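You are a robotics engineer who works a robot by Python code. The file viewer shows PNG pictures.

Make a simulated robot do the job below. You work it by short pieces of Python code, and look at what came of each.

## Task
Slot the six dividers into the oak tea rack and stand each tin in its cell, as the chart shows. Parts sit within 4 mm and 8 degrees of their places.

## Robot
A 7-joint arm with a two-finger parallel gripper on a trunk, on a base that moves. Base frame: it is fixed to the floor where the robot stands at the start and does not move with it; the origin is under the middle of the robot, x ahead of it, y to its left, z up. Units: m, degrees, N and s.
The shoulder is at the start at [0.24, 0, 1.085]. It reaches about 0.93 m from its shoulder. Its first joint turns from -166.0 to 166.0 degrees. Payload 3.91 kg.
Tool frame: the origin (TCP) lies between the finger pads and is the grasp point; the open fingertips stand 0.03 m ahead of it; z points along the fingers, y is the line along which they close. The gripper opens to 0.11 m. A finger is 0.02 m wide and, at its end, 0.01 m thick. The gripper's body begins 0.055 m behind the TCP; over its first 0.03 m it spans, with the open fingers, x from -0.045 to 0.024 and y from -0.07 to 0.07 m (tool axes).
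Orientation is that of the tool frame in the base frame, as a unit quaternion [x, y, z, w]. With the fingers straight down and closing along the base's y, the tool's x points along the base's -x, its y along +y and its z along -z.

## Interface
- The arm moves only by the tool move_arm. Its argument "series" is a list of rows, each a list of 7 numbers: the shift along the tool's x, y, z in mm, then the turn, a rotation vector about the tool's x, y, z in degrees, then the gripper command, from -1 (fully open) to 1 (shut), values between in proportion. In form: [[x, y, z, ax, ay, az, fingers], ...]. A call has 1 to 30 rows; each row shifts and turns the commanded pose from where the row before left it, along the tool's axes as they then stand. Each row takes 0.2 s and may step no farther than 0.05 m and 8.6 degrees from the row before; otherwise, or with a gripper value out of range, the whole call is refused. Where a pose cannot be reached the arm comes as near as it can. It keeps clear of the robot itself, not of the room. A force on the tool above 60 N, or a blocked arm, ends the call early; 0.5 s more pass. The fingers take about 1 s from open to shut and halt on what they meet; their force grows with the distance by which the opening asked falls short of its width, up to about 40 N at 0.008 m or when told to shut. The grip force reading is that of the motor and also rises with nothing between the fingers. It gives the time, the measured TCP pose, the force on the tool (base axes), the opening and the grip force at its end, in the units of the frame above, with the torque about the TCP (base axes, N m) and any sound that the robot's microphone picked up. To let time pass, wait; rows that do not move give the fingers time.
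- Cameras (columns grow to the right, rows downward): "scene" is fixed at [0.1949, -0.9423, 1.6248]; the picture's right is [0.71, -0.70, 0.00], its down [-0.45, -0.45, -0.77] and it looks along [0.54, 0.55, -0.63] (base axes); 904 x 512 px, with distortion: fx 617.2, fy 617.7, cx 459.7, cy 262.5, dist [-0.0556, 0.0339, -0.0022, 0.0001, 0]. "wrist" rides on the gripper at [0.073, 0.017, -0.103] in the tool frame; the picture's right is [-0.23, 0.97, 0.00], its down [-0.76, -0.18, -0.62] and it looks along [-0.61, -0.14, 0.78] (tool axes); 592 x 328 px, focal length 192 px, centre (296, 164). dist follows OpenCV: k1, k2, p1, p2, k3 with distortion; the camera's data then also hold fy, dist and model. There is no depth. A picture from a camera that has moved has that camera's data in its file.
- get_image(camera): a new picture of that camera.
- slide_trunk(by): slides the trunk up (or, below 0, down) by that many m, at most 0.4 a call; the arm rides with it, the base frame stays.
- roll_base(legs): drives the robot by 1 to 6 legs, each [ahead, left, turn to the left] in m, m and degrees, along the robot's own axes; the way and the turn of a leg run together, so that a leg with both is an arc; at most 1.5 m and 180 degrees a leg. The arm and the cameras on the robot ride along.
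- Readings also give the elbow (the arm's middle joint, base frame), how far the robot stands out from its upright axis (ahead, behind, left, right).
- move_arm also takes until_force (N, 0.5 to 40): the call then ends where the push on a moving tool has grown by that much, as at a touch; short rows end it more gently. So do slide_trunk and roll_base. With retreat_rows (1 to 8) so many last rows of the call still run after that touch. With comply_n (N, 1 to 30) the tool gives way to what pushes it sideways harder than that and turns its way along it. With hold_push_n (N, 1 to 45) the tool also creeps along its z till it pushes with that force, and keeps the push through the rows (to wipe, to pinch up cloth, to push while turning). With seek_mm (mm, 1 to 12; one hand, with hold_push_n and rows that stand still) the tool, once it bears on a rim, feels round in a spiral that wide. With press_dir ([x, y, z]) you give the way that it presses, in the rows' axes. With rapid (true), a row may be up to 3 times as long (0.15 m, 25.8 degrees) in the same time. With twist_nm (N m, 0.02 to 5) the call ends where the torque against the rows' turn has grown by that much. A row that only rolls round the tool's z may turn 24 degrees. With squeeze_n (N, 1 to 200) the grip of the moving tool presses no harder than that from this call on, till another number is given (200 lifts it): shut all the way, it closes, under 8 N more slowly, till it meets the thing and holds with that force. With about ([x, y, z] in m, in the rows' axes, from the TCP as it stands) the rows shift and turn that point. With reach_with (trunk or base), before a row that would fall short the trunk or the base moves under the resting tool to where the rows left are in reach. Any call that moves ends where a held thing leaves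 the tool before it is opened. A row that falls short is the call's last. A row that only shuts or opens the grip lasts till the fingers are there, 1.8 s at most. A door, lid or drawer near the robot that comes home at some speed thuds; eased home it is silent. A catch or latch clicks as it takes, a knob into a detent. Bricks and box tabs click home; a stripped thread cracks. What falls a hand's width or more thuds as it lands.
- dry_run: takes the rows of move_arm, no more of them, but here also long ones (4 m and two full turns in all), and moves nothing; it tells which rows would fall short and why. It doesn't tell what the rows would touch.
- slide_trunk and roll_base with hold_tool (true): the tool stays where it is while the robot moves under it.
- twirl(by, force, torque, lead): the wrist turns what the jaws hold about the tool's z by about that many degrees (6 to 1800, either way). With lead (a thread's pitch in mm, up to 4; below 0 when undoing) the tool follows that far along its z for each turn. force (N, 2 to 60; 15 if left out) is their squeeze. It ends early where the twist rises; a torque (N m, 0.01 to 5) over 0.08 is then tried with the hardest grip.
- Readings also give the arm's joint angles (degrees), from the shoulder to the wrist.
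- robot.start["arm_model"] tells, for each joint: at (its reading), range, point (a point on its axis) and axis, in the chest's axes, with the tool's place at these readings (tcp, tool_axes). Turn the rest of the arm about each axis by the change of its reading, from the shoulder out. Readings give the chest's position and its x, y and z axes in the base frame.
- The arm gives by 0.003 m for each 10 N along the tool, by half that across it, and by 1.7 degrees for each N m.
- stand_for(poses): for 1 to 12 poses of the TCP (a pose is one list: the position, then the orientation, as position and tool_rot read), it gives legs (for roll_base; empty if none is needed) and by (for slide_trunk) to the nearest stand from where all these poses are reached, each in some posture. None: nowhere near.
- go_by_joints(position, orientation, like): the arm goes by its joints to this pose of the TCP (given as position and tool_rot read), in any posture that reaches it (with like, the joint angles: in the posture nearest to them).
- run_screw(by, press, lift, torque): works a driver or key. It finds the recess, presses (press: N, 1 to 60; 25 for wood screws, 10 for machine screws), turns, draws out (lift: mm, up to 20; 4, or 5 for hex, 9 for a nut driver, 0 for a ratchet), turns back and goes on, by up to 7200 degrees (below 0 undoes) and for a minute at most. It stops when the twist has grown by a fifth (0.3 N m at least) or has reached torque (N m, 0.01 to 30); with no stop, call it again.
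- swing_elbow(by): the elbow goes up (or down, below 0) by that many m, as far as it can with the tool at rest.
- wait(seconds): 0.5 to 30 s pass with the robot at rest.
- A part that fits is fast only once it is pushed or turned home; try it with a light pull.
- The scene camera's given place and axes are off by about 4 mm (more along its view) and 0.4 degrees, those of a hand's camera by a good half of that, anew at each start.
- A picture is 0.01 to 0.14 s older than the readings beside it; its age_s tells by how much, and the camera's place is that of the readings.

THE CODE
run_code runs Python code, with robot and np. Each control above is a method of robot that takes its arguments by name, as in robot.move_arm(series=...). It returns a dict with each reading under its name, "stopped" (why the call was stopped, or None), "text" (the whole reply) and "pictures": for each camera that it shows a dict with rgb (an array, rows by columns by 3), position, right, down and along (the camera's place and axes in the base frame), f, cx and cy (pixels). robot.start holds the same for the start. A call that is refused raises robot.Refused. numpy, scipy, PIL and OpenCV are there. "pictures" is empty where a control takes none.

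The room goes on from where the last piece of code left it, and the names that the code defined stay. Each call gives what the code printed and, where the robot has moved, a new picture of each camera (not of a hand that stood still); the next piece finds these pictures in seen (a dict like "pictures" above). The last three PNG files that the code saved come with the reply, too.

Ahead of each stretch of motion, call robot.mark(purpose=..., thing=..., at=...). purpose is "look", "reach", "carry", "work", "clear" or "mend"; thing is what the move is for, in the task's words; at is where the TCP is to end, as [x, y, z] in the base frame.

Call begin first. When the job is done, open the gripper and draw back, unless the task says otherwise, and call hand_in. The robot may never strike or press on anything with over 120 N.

Request:
begin()

```text
The code runs in /workdir/runs/start0.
clock: 0.0
position: [0.4325, -0.3476, 1.0572]
tool_rot: [0.002, 1.0, 0.0, 0.0]
wrist_force: [-0.5, 0.8, 0.4]
ft_torque: [0.01, -0.03, 0.01]
opening: 0.1099
finger_force: 0.0
joint angles: [116.2, 89.9, -61.5, 117.1, 103.9, -115.2, 4.2]
elbow: [0.1074, -0.3364, 1.1005]
trunk travel left (down, up): [-0.6, 0.082]
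robot x, y, heading: [0.0008, -0.001, -0.1]
stands out: [0.478, 0.34, 0.34, 0.418]
chest position: [0.1407, 0.0005, 1.0845]
chest axes: [[1.0, 0.0, 0.0], [0.0, 1.0, 0.0], [0.0, 0.0, 1.0]]
at 0 s; pictures: scene, wrist
```

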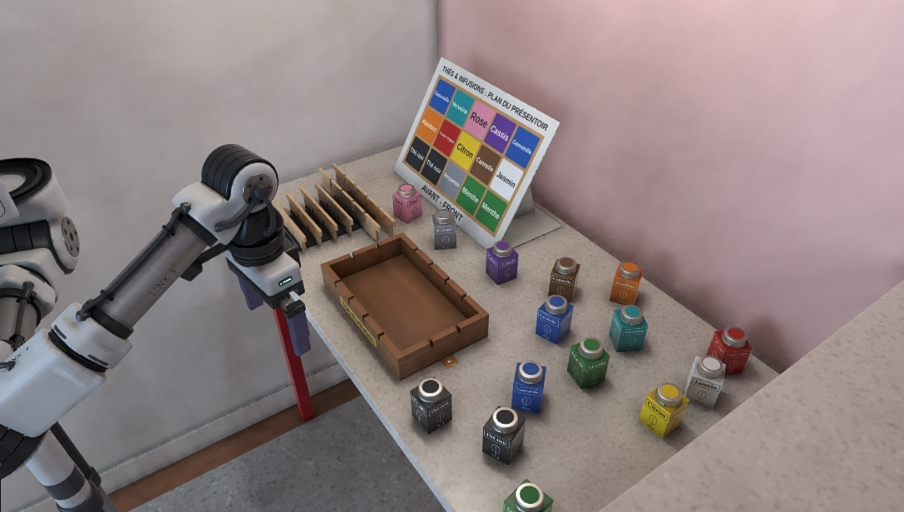

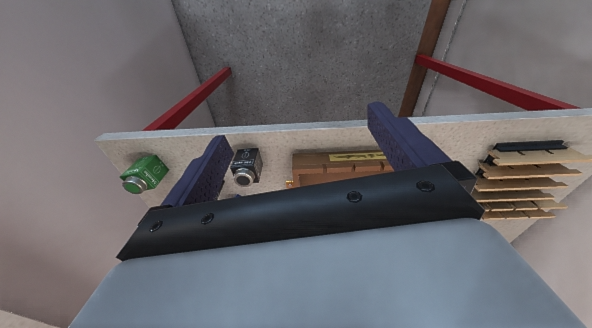

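```python
import numpy as np, cv2, json
from PIL import Image
s=robot.start
for k,v in s.items():
    if k not in('pictures',): print(k, v)
for c,p in s['pictures'].items():
    print(c,{k:(v if k!='rgb' else v.shape) for k,v in p.items()})
im=s['pictures']['scene']['rgb']
def crop(im,x0,y0,x1,y1,sc,name):
    c=cv2.resize(im[y0:y1,x0:x1],None,fx=sc,fy=sc,interpolation=cv2.INTER_CUBIC)
    Image.fromarray(c).save(name)
crop(im,380,45,580,260,5,'a.png')
crop(im,260,150,510,390,5,'b.png')
crop(im,390,230,770,512,3.5,'c.png')
```

```text
stopped None
text clock: 0.0
position: [0.4325, -0.3476, 1.0572]
tool_rot: [0.002, 1.0, 0.0, 0.0]
wrist_force: [-0.5, 0.8, 0.4]
ft_torque: [0.01, -0.03, 0.01]
opening: 0.1099
finger_force: 0.0
joint angles: [116.2, 89.9, -61.5, 117.1, 103.9, -115.2, 4.2]
elbow: [0.1074, -0.3364, 1.1005]
trunk travel left (down, up): [-0.6, 0.082]
robot x, y, heading: [0.0008, -0.001, -0.1]
stands out: [0.478, 0.34, 0.34, 0.418]
chest position: [0.1407, 0.0005, 1.0845]
chest axes: [[1.0, 0.0, 0.0], [0.0, 1.0, 0.0], [0.0, 0.0, 1.0]]
clock 0.0
position [0.4325, -0.3476, 1.0572]
tool_rot [0.002, 1.0, 0.0, 0.0]
wrist_force [-0.5, 0.8, 0.4]
ft_torque [0.01, -0.03, 0.01]
opening 0.1099
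finger_force 0.0
joint angles [116.2, 89.9, -61.5, 117.1, 103.9, -115.2, 4.2]
elbow [0.1074, -0.3364, 1.1005]
trunk travel left (down, up) [-0.6, 0.082]
robot x, y, heading [0.0008, -0.001, -0.1]
stands out [0.478, 0.34, 0.34, 0.418]
chest position [0.1407, 0.0005, 1.0845]
chest axes [[1.0, 0.0, 0.0], [0.0, 1.0, 0.0], [0.0, 0.0, 1.0]]
arm_model {'at': [116.16, 89.94, -61.48, 117.12, 103.89, -115.17, 4.23], 'range': [[-164.0, 164.0], [-66.0, 124.0], [-147.0, 147.0], [2.0, 147.0], [-164.0, 164.0], [-115.0, 115.0], [-172.0, 172.0]], 'point': [[0.1, 0.0, 0.1], [0.1, 0.0, 0.0], [0.0524, -0.0969, -0.0001], [-0.0309, -0.3368, 0.0165], [0.0719, -0.3639, 0.0731], [0.2929, -0.3482, 0.1773], [0.2929, -0.3482, 0.1073]], 'axis': [[0.0, 0.0, -1.0], [-0.8975, 0.4409, 0.0], [-0.4409, -0.8975, -0.001], [-0.4289, 0.2097, 0.8787], [0.9027, 0.0638, 0.4254], [0.0708, -0.9975, -0.0005], [0.0001, 0.0006, -1.0]], 'slides': [False, False, False, False, False, False, False], 'tcp': [0.2929, -0.3481, -0.0277], 'tool_axes': [[-1.0, 0.003, -0.0001], [0.003, 1.0, 0.0006], [0.0001, 0.0006, -1.0]]}
scene {'position': array([ 0.1949, -0.9423,  1.6248]), 'right': array([ 0.7095, -0.7047,  0.    ]), 'down': array([-0.4472, -0.4502, -0.7729]), 'along': array([ 0.5447,  0.5483, -0.6345]), 'f': 617.2, 'cx': 459.7, 'cy': 262.5, 'fy': 617.7, 'dist': array([-0.0556,  0.0339, -0.0022,  0.0001,  0.    ]), 'model': 'radial', 'age_s': 0.078, 'rgb': (512, 904, 3)}
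wrist {'position': array([ 0.3615, -0.3309,  1.1606]), 'right': array([2.307e-01, 9.731e-01, 5.000e-04]), 'down': array([ 0.7619, -0.1809,  0.6219]), 'along': array([ 0.6052, -0.1432, -0.7831]), 'f': 191.8, 'cx': 296.0, 'cy': 164.0, 'age_s': 0.027, 'rgb': (328, 592, 3)}
at 0 s; pictures: a.png, b.png, c.png
```

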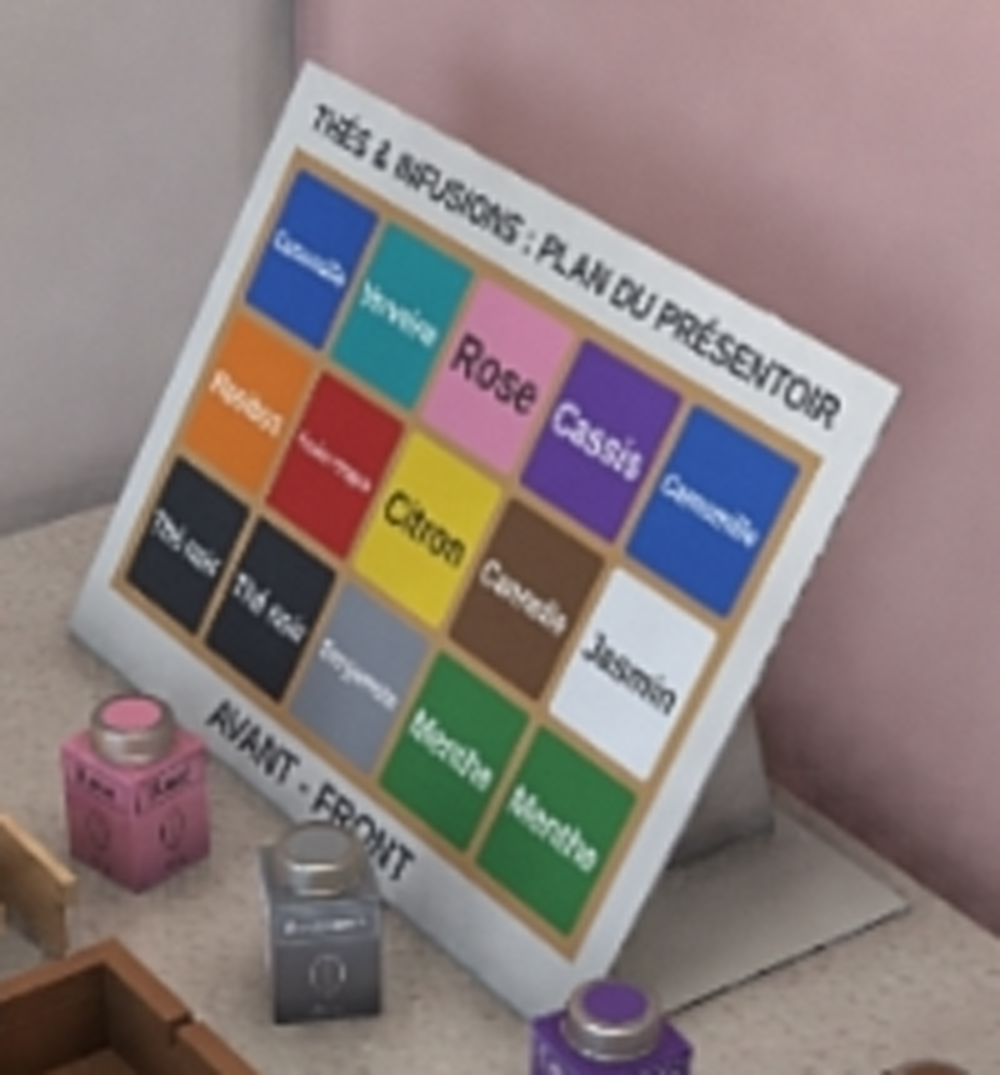

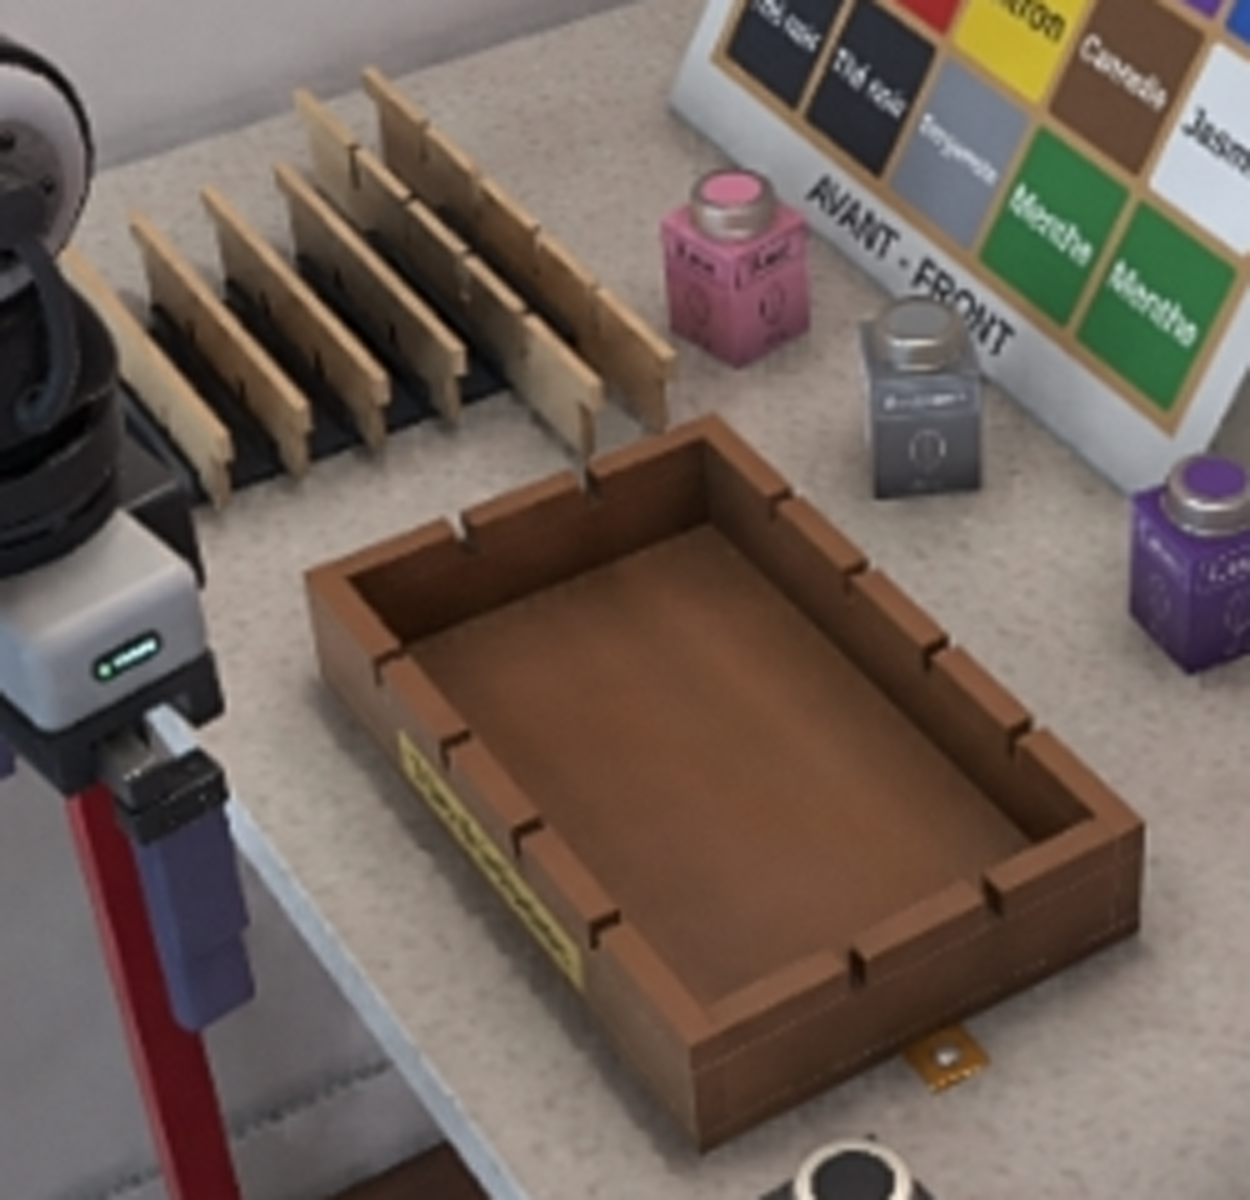

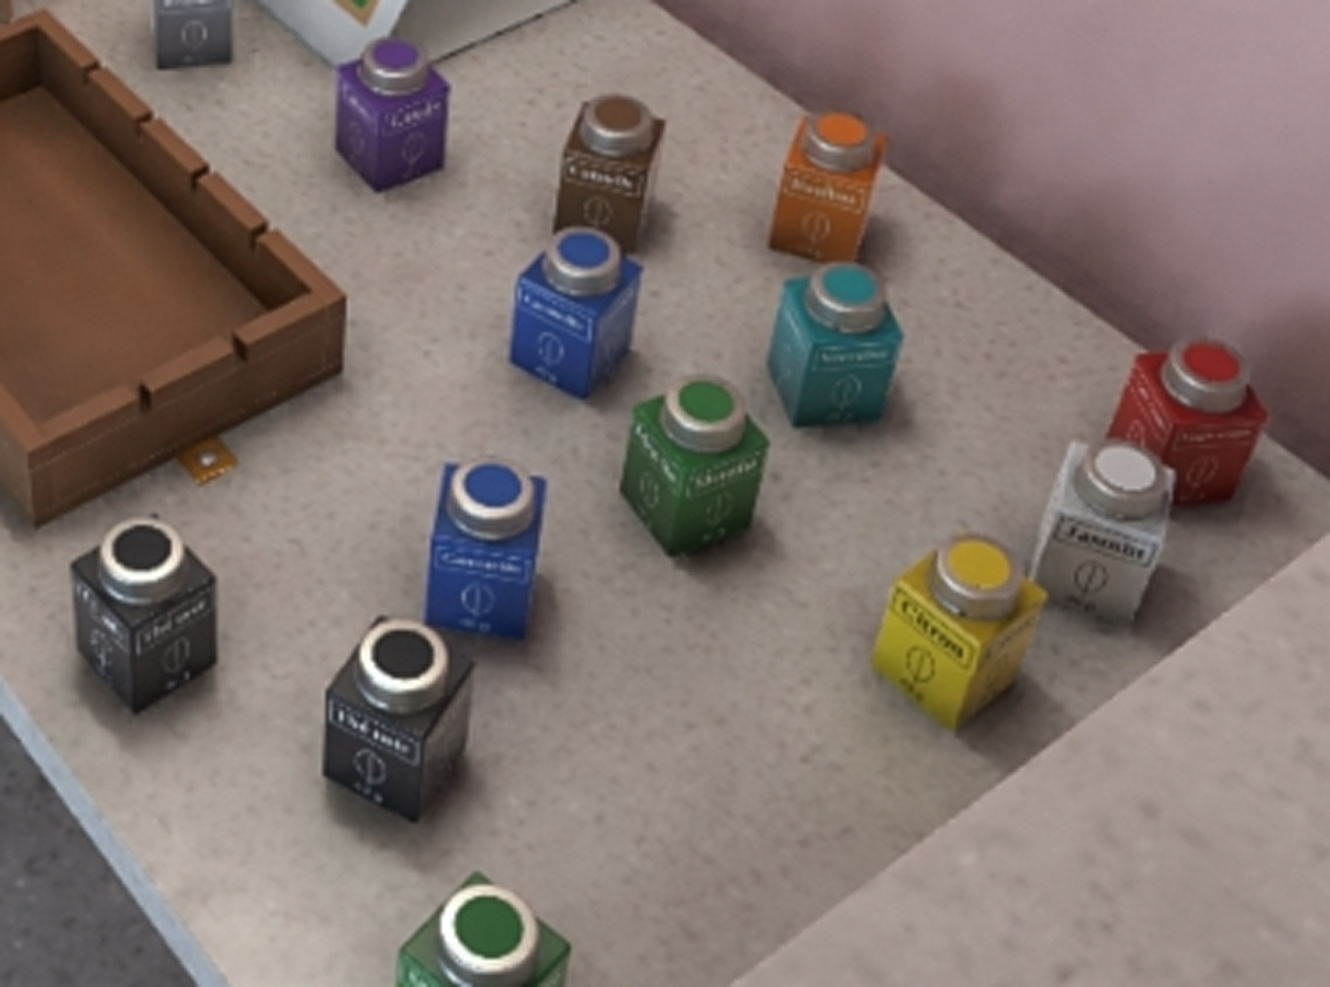

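```python
from scipy.spatial.transform import Rotation as Rot
from scipy.optimize import least_squares
S0=s['pictures']['scene']; W0=s['pictures']['wrist']
def camR(c): return np.array([c['right'],c['down'],c['along']],float)
def camK(c): return np.array([[c['f'],0,c['cx']],[0,c.get('fy',c['f']),c['cy']],[0,0,1.]])
def camD(c): return np.array(c['dist'],float) if 'dist' in c and c['dist'] is not None else np.zeros(5)
def proj(c,P):
    P=np.atleast_2d(np.array(P,float))
    X=(P-np.array(c['position']))@camR(c).T
    x=X[:,0]/X[:,2]; y=X[:,1]/X[:,2]
    k1,k2,p1,p2,k3=camD(c); r2=x*x+y*y
    rad=1+k1*r2+k2*r2*r2+k3*r2**3
    xd=x*rad+2*p1*x*y+p2*(r2+2*x*x); yd=y*rad+p1*(r2+2*y*y)+2*p2*x*y
    K=camK(c)
    return np.stack([K[0,0]*xd+K[0,2],K[1,1]*yd+K[1,2]],1)
def ray(c,uv):
    p=cv2.undistortPoints(np.array(uv,float).reshape(-1,1,2),camK(c),camD(c)).reshape(-1,2)
    d=np.c_[p,np.ones(len(p))]@camR(c)
    return d/np.linalg.norm(d,axis=1,keepdims=True)
def onz(c,uv,z):
    d=ray(c,uv); o=np.array(c['position'])
    return o+d*((z-o[2])/d[:,2])[:,None]
def tri(obs):
    A=np.zeros((3,3));b=np.zeros(3)
    for c,uv in obs:
        d=ray(c,uv)[0];M=np.eye(3)-np.outer(d,d);A+=M;b+=M@np.array(c['position'])
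    P=np.linalg.solve(A,b)
    return P,[ (proj(c,P)[0]-np.array(uv)).round(1) for c,uv in obs]
def gcrop(im,x0,y0,x1,y1,sc,name,step=10,pts=None,lines=None,gain=1.0,grid=True):
    sub=im[y0:y1,x0:x1].astype(np.float32)
    if gain!=1.0: sub=255*(sub/255)**(1/gain)
    c=cv2.resize(sub,None,fx=sc,fy=sc,interpolation=cv2.INTER_CUBIC).clip(0,255).astype(np.uint8).copy()
    f=lambda u,v:((u-x0+0.5)*sc-0.5,(v-y0+0.5)*sc-0.5)
    if grid:
        for u in range((x0//step+1)*step,x1,step):
            X=int(round(f(u,0)[0])); cv2.line(c,(X,0),(X,8),(255,255,0),1); cv2.putText(c,str(u),(X-12,20),0,0.4,(255,255,0),1)
        for v in range((y0//step+1)*step,y1,step):
            Y=int(round(f(0,v)[1])); cv2.line(c,(0,Y),(8,Y),(255,255,0),1); cv2.putText(c,str(v),(10,Y+4),0,0.4,(255,255,0),1)
    if pts is not None:
        for p in pts:
            X,Y=f(*p); cv2.drawMarker(c,(int(round(X)),int(round(Y))),(0,255,0),cv2.MARKER_CROSS,7,1)
    if lines is not None:
        for a,b in lines:
            A=f(*a);B=f(*b)
            if max(map(abs,A+B))<1e5: cv2.line(c,(int(A[0]*16),int(A[1]*16)),(int(B[0]*16),int(B[1]*16)),(0,255,0),1,cv2.LINE_AA,4)
    if name: Image.fromarray(c).save(name)
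    return c
gcrop(W0['rgb'],90,110,400,220,5,'a.png')
gcrop(W0['rgb'],440,90,592,250,7,'b.png')
gcrop(S0['rgb'],400,360,570,512,7,'c.png')
```

```text
at 0 s; pictures: a.png, b.png, c.png
```

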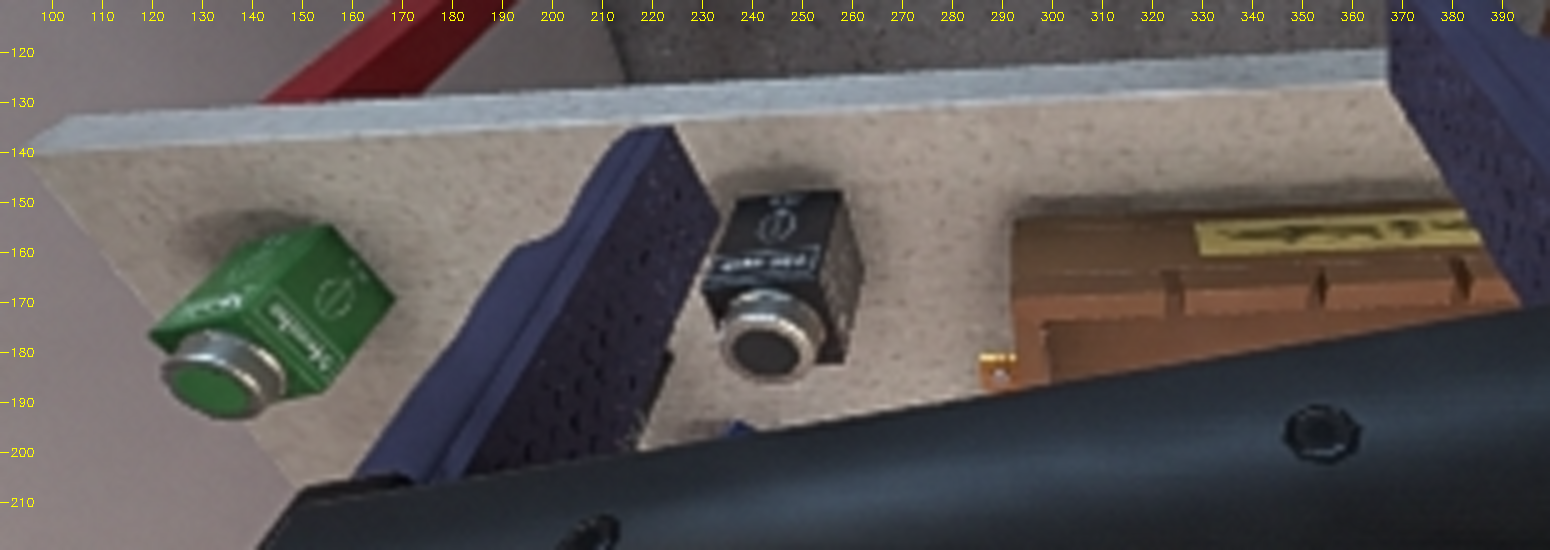

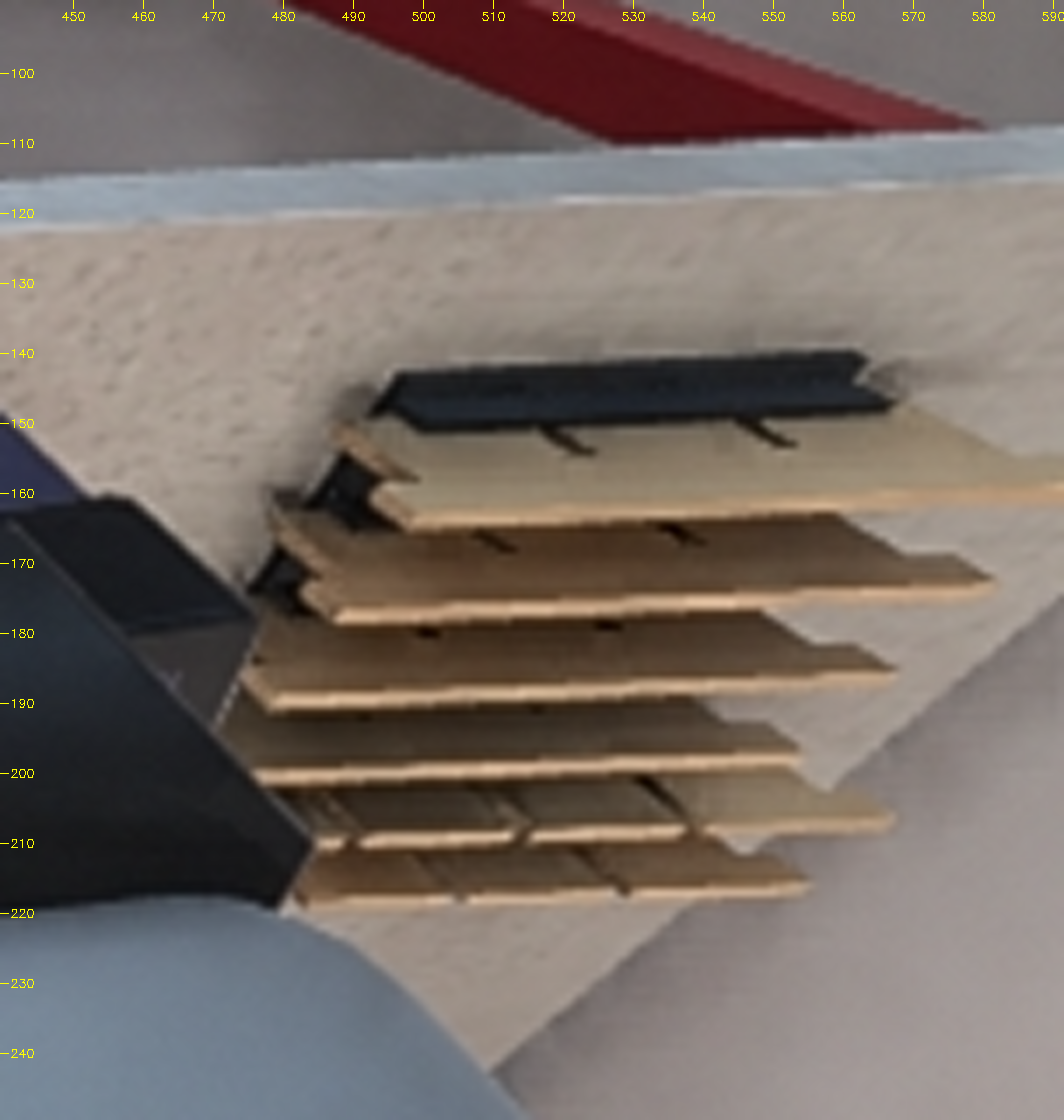

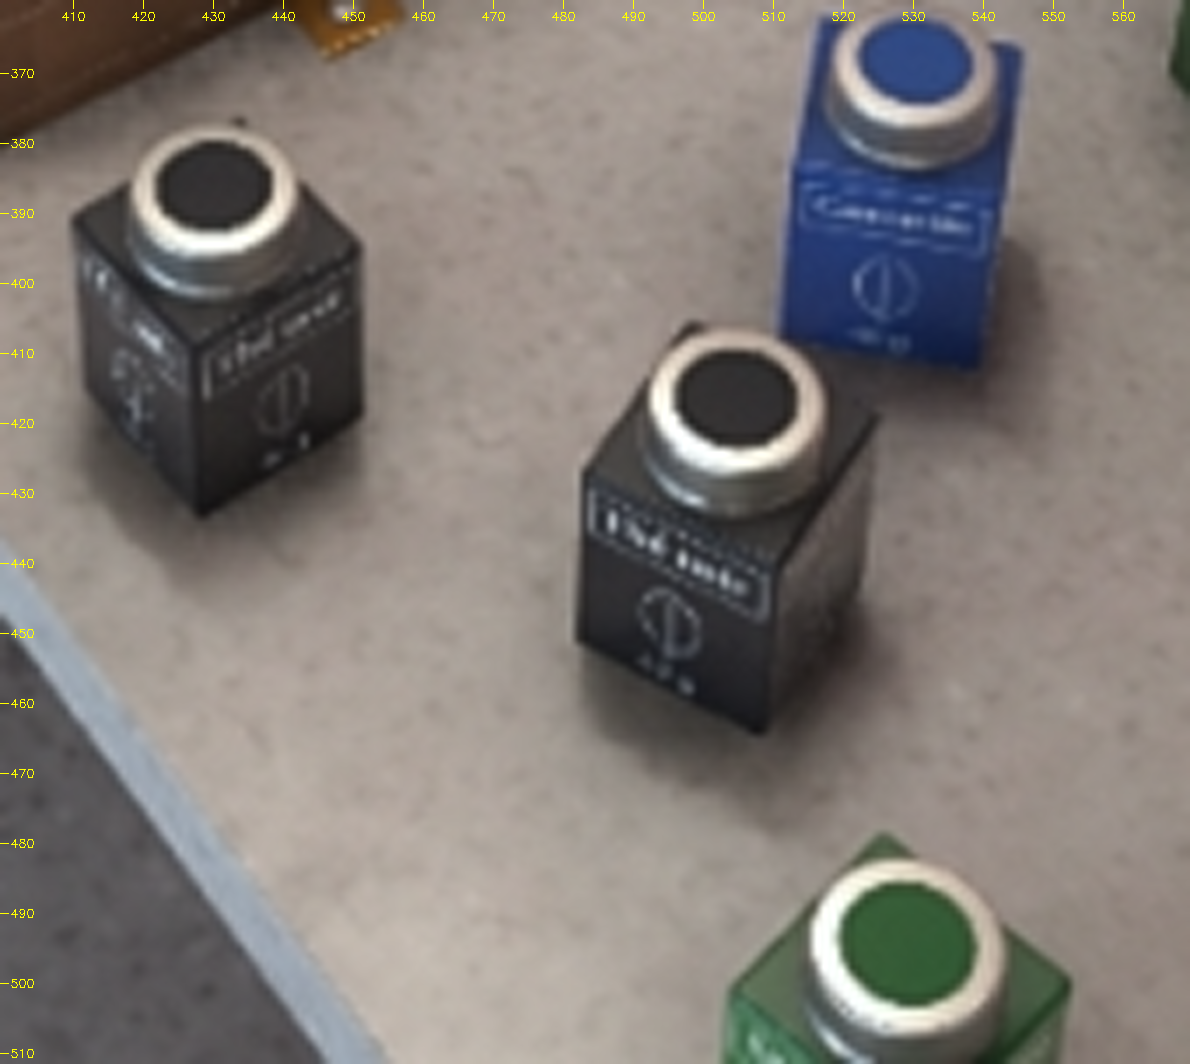

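```python
print('green lid',tri([(S0,(529.2,494.3)),(W0,(131.5,187.5))]))
print('black lid',tri([(S0,(430.1,386)),(W0,(243,179.7))]))
print('rack top corner FR',tri([(S0,(398.6,359)),(W0,(292.3,168.8))]))
print('rack bottom corner FR',tri([(S0,(400,379.5)),(W0,(293,153.5))]))
print('screw',tri([(S0,(448.5,361)),(W0,(289.6,184.5))]))
print('tin bottom',tri([(S0,(428.3,433.3)),(W0,(237,148.3))]))
print('tin top corner',tri([(S0,(427.5,408.7)),(W0,(230,166.5))]))
gcrop(S0['rgb'],265,155,405,260,9,'a.png')
gcrop(S0['rgb'],315,225,415,320,12,'b.png')
gcrop(S0['rgb'],365,280,495,385,10,'c.png')
```

```text
green lid (array([ 0.55206034, -0.70842722,  0.89418944]), [array([-0.6,  1.1]), array([0.3, 0.8])])
black lid (array([ 0.58363843, -0.487056  ,  0.89297681]), [array([-0.3,  0.7]), array([0.2, 0.6])])
rack top corner FR (array([ 0.59882151, -0.39428803,  0.86800373]), [array([-0.2,  0.5]), array([0.1, 0.4])])
rack bottom corner FR (array([ 0.59826051, -0.39338181,  0.81646015]), [array([-0.2,  0.4]), array([0.1, 0.3])])
screw (array([ 0.68328038, -0.42338752,  0.82075862]), [array([ 0.1, -0.1]), array([-0. , -0.1])])
tin bottom (array([ 0.55753521, -0.50688238,  0.81790554]), [array([-0.7,  1.1]), array([0.3, 0.8])])
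tin top corner (array([ 0.55918338, -0.50653337,  0.87769528]), [array([-0.6,  1.1]), array([0.3, 0.9])])
at 0 s; pictures: a.png, b.png, c.png
```

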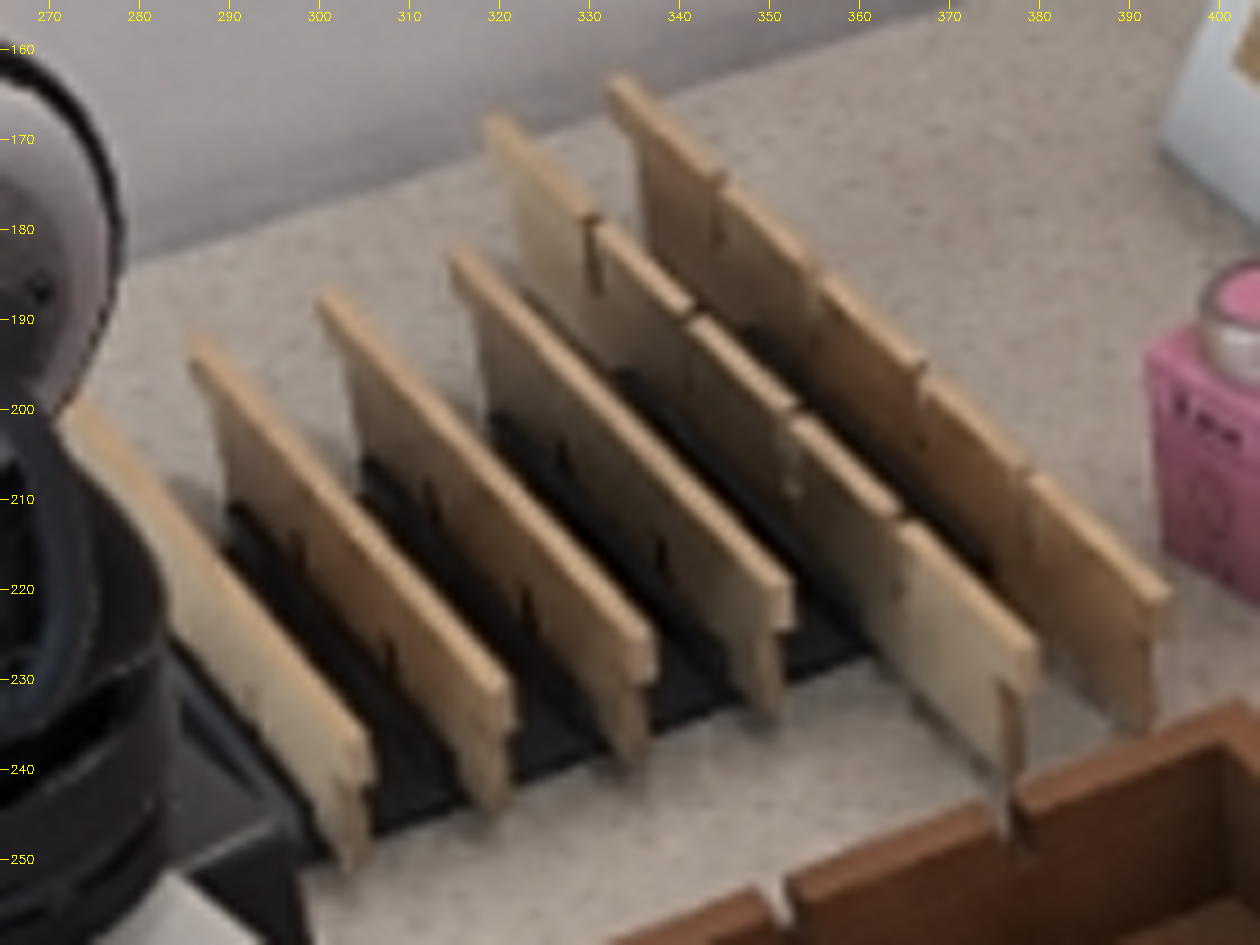

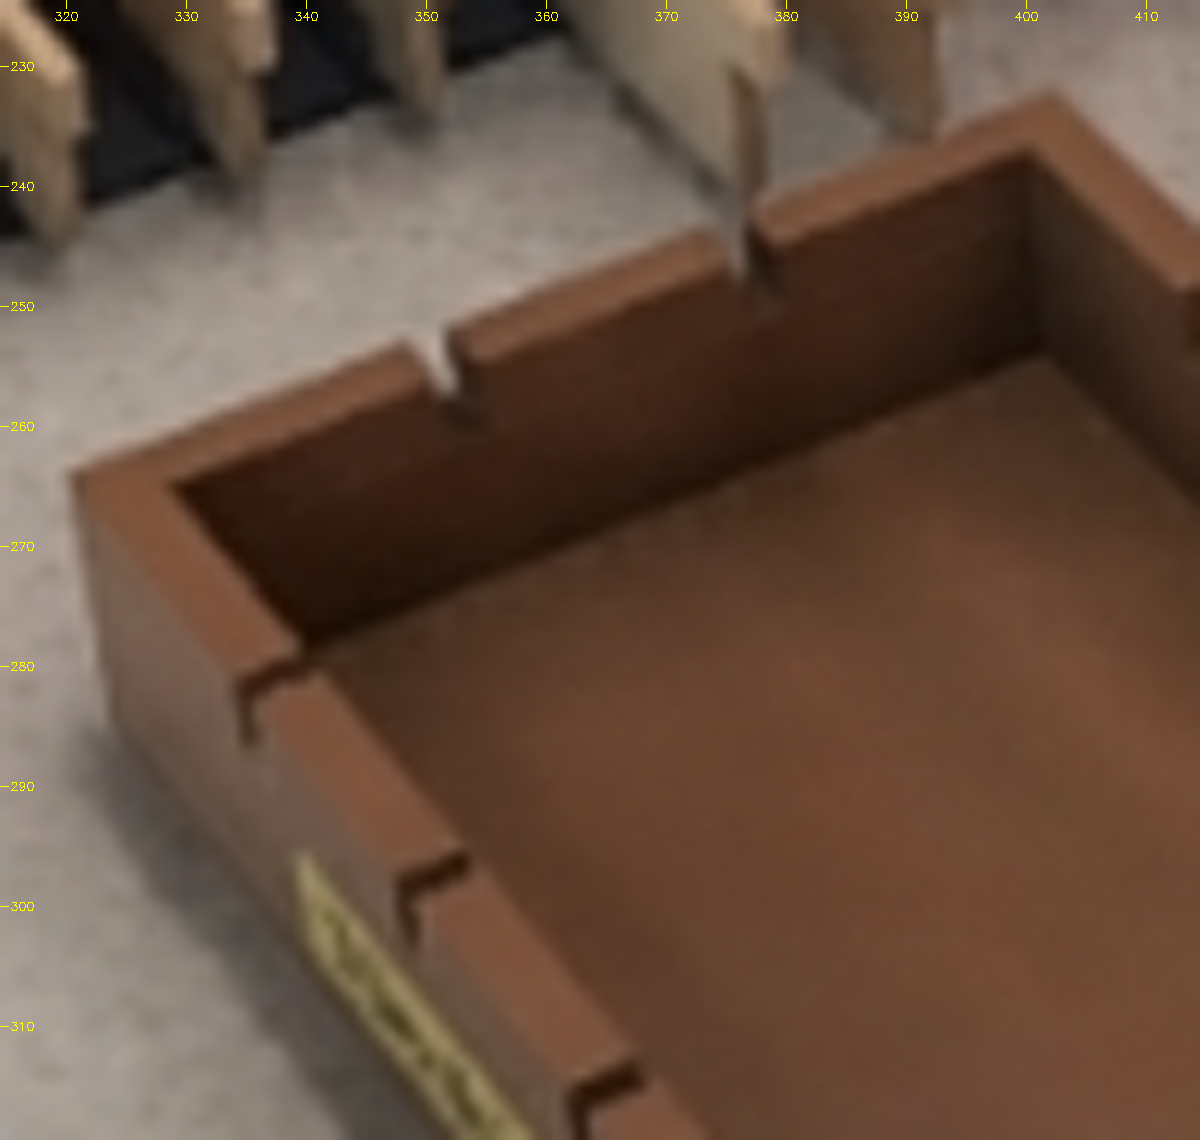

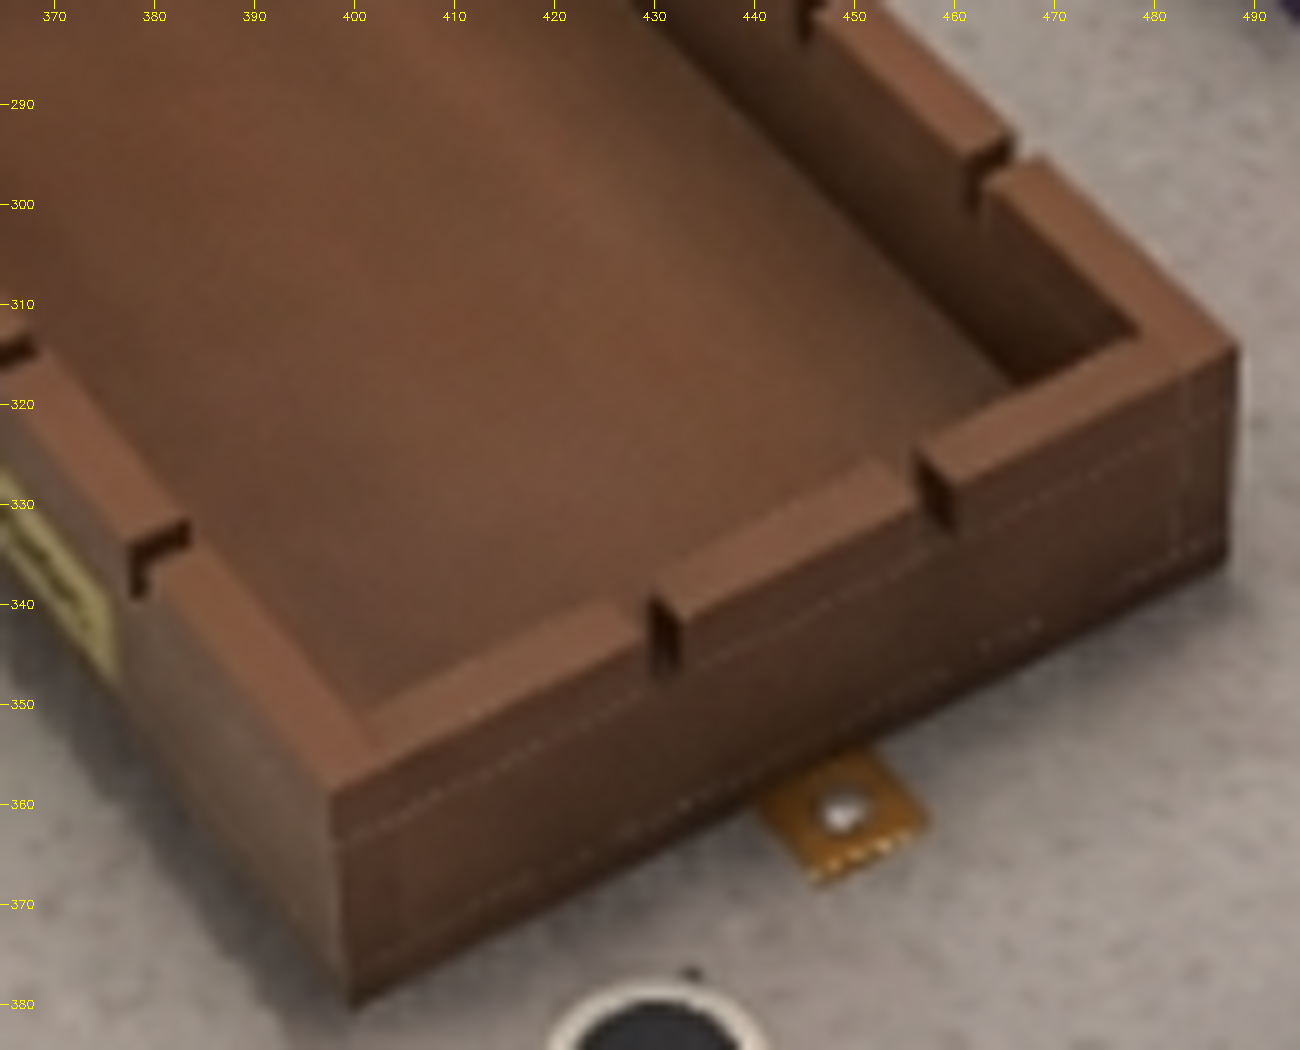

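```python
np.set_printoptions(precision=4,suppress=True,linewidth=160)
ZT=0.817
C=onz(S0,[(397.7,359),(488.7,314.2),(402,231.7),(320,264)],0.868); print(C)
for i in range(4): d=C[(i+1)%4]-C[i]; print(np.linalg.norm(d),np.degrees(np.arctan2(d[1],d[0])))
print('inner',onz(S0,[(478.7,313),(400.3,237),(328.5,265)],0.868))
print('notches',onz(S0,[(426.2,338.6),(429.7,337.8),(428.7,342.7),(432.7,341.7),(452.3,325.3),(456,324),(456.6,329.5),(459.8,328.3),(348,253),(351.5,251.5),(351,256),(354.3,254.6),(373.5,243.5),(376.8,242),(379.5,245)],0.868))
print('floor corner z',[onz(S0,[(401.2,254)],z) for z in (0.82,0.825,0.83)])
# dividers triangulate far ends
for a,b in [((285.3,193),(581.5,172)),((300.5,187),(567.5,185)),((315,182),(554,197.5)),((319.5,167.5),(567.5,207)),((333,163.5),(555,216))]:
    print(tri([(S0,a),(W0,b)]))
for a,b in [((304.5,237),(498,164.5)),((320,231),(487.5,178)),((336,225.5),(478,190.3))]:
    print(tri([(S0,a),(W0,b)]))
```

```text
[[ 0.5987 -0.3927  0.868 ]
 [ 0.78   -0.4256  0.868 ]
 [ 0.8306 -0.1338  0.868 ]
 [ 0.6497 -0.1015  0.868 ]]
0.18424051987310724 -10.273932540277475
0.2961164294198517 80.14675695030304
0.18378955141751688 169.86912880655214
0.29565456398187995 -99.94009330274018
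inner [[ 0.7697 -0.4111  0.868 ]
 [ 0.8164 -0.1451  0.868 ]
 [ 0.6597 -0.1156  0.868 ]]
notches [[ 0.6624 -0.3917  0.868 ]
 [ 0.6679 -0.3945  0.868 ]
 [ 0.6591 -0.4016  0.868 ]
 [ 0.6654 -0.4046  0.868 ]
 [ 0.7156 -0.4001  0.868 ]
 [ 0.7223 -0.4024  0.868 ]
 [ 0.7138 -0.4125  0.868 ]
 [ 0.7196 -0.4143  0.868 ]
 [ 0.7089 -0.1122  0.868 ]
 [ 0.7168 -0.1132  0.868 ]
 [ 0.7074 -0.124   0.868 ]
 [ 0.7147 -0.125   0.868 ]
 [ 0.764  -0.1236  0.868 ]
 [ 0.7718 -0.1244  0.868 ]
 [ 0.7695 -0.136   0.868 ]]
floor corner z [array([[ 0.8187, -0.1408,  0.82  ]]), array([[ 0.8148, -0.1458,  0.825 ]]), array([[ 0.811 , -0.1508,  0.83  ]])]
(array([0.7411, 0.169 , 0.8665]), [array([-0.7, -0.8]), array([-2.1, -0.2])])
(array([0.7822, 0.1702, 0.8633]), [array([-0.6, -0.8]), array([-1.7, -0.2])])
(array([0.8141, 0.1568, 0.8685]), [array([-0.5, -0.8]), array([-1.5, -0.3])])
(array([0.8591, 0.2051, 0.8686]), [array([-0.8, -1. ]), array([-2.2, -0.4])])
(array([0.8939, 0.1983, 0.8679]), [array([-0.7, -1. ]), array([-1.9, -0.4])])
(array([ 0.6796, -0.0021,  0.8665]), [array([-0.3, -0.9]), array([-1.3, -0.5])])
(array([ 0.7125, -0.0105,  0.8687]), [array([-0.2, -0.8]), array([-1. , -0.4])])
(array([ 0.7479, -0.0175,  0.8686]), [array([-0.3, -0.9]), array([-1.1, -0.5])])
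at 0 s; pictures: none, as the robot has not moved
```

```python
lids={'rose':(406,187.3),'berg':(443,214.3),'cassis':(502.6,245.8),'cann':(566.5,262.8),'rooi':(630,266.5),'camo1':(556.3,301),'verv':(632,311),'menthe1':(591.3,344.3),'rouge':(735.5,333),'jasmin':(710.8,363),'citron':(669,390.8),'camo2':(530.2,368.8),'noir1':(430.1,386),'noir2':(504.7,416.3),'menthe2':(529.2,494.3)}
for k,v in lids.items(): print(k,onz(S0,[v],0.893)[0])
print('table front',onz(S0,[(400,437),(454.5,512),(307,311)],ZT))
print('table front W',onz(W0,[(96,140.5),(220,134.6),(440,122.8),(590,115.5)],ZT))
print('table right W',onz(W0,[(96,140.5),(148,206)],ZT))
print('table left W',onz(W0,[(591,175),(510,242)],ZT))
print('table left S',onz(S0,[(279,184),(372,155)],ZT))
print('table back S',onz(S0,[(577,230),(645,277),(770,368)],ZT))
print('chart base',onz(S0,[(394,171),(487,248),(562,226)],ZT))
# shelf edge
r1=ray(S0,[(600,512),(904,283)]);n1=np.cross(*r1)
gcrop(W0['rgb'],0,260,140,328,8,'a.png')
gcrop(S0['rgb'],560,250,904,512,3,'b.png',step=20)
for z in (1.0,1.1,1.2,1.3,1.4): print(z,onz(S0,[(600,512),(904,283)],z).ravel(),onz(W0,[(0,310),(65,328)],z).ravel())
```

```text
rose [ 0.9226 -0.0424  0.893 ]
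berg [ 0.9091 -0.1744  0.893 ]
cassis [ 0.9178 -0.3323  0.893 ]
cann [ 0.9642 -0.4514  0.893 ]
rooi [ 1.0395 -0.5418  0.893 ]
camo1 [ 0.868  -0.5032  0.893 ]
verv [ 0.9401 -0.6109  0.893 ]
menthe1 [ 0.8271 -0.6073  0.893 ]
rouge [ 1.017  -0.7626  0.893 ]
jasmin [ 0.9274 -0.7651  0.893 ]
citron [ 0.8319 -0.747   0.893 ]
camo2 [ 0.7178 -0.5709  0.893 ]
noir1 [ 0.5849 -0.4864  0.893 ]
noir2 [ 0.6233 -0.6029  0.893 ]
menthe2 [ 0.5545 -0.7076  0.893 ]
table front [[ 0.5244 -0.4801  0.817 ]
 [ 0.4976 -0.6274  0.817 ]
 [ 0.5818 -0.1435  0.817 ]]
table front W [[ 0.4699 -0.7848  0.817 ]
 [ 0.5168 -0.5268  0.817 ]
 [ 0.592  -0.0961  0.817 ]
 [ 0.6417  0.1789  0.817 ]]
table right W [[ 0.4699 -0.7848  0.817 ]
 [ 0.6768 -0.8265  0.817 ]]
table left W [[0.8234 0.2872 0.817 ]
 [1.1221 0.2328 0.817 ]]
table left S [[0.7872 0.2831 0.817 ]
 [1.0379 0.2328 0.817 ]]
table back S [[ 1.1517 -0.3467  0.817 ]
 [ 1.1205 -0.5402  0.817 ]
 [ 1.0655 -0.8259  0.817 ]]
chart base [[ 1.0267  0.1299  0.817 ]
 [ 0.9637 -0.2507  0.817 ]
 [ 1.14   -0.314   0.817 ]]
1.0 [ 0.5397 -0.8097  1.      1.1867 -0.9283  1.    ] [ 0.7904 -1.253   1.      0.9854 -1.2679  1.    ]
1.1 [ 0.4846 -0.8309  1.1     1.0279 -0.9305  1.1   ] [ 0.5233 -0.6788  1.1     0.5969 -0.6844  1.1   ]
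1.2 [ 0.4294 -0.8522  1.2     0.8692 -0.9328  1.2   ] [ 0.2563 -0.1047  1.2     0.2084 -0.101   1.2   ]
1.3 [ 0.3742 -0.8734  1.3     0.7105 -0.935   1.3   ] [-0.0108  0.4695  1.3    -0.1801  0.4824  1.3   ]
1.4 [ 0.319  -0.8946  1.4     0.5517 -0.9373  1.4   ] [-0.2778  1.0437  1.4    -0.5686  1.0658  1.4   ]
at 0 s; pictures: a.png, b.png
```

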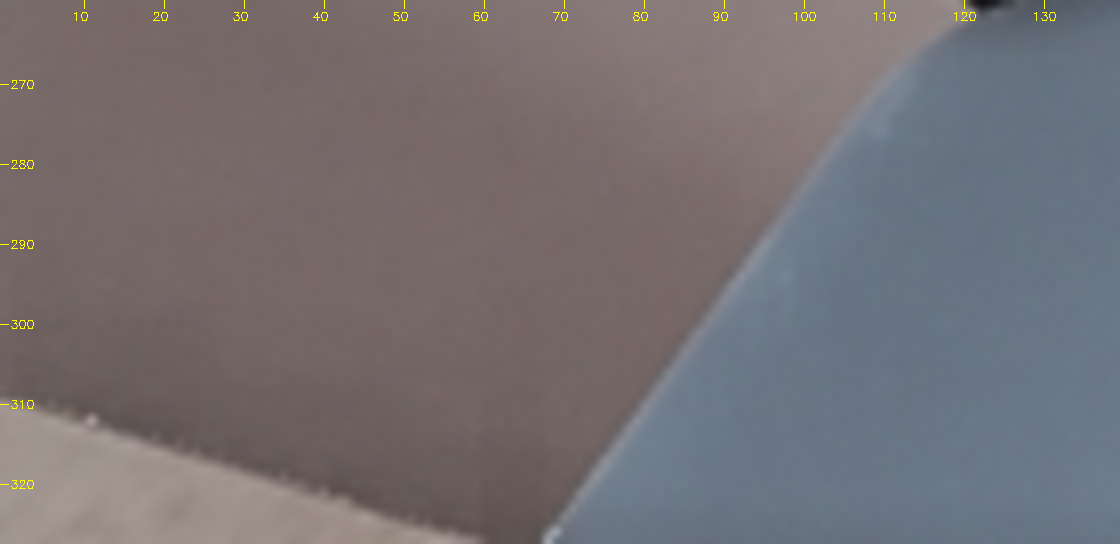

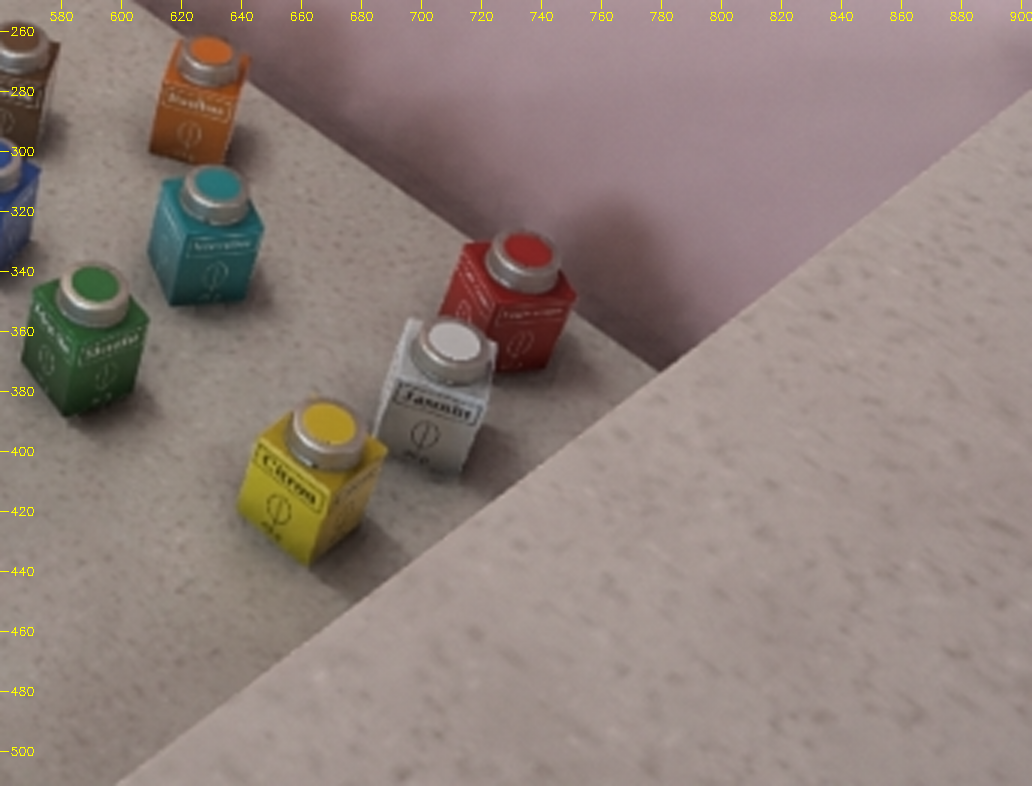

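```python
gcrop(W0['rgb'],130,0,500,140,4,'a.png',step=20)
gcrop(S0['rgb'],0,130,460,512,3,'b.png',step=20)
gcrop(S0['rgb'],330,0,620,260,4,'c.png',step=20)
import inspect
print([m for m in dir(robot) if not m.startswith('_')])
def qdown(yaw):
    # tool down; yaw=0: tool x=-base x, tool y=+base y
    return (Rot.from_euler('z',yaw,degrees=True)*Rot.from_quat([0,1,0,0]))
r=robot.stand_for(poses=[[0.84,0.06,0.88]+list(qdown(80).as_quat()),[0.715,-0.263,0.88]+list(qdown(80).as_quat())])
print(r)
r=robot.dry_run(series=[[-300,350,100,0,0,70,0]])
print(r)
```

```text
['Refused', 'start']
{'stopped': None, 'text': 'legs: [[0.075, 0.0, 0.0]]\nby: 0.0', 'legs': [[0.075, 0.0, 0.0]], 'by': 0.0, 'pictures': {}}
{'stopped': None, 'text': 'every row is in reach', 'every row is in reach': '', 'pictures': {}}
at 0 s; pictures: scene, wrist, a.png, b.png, c.png
```

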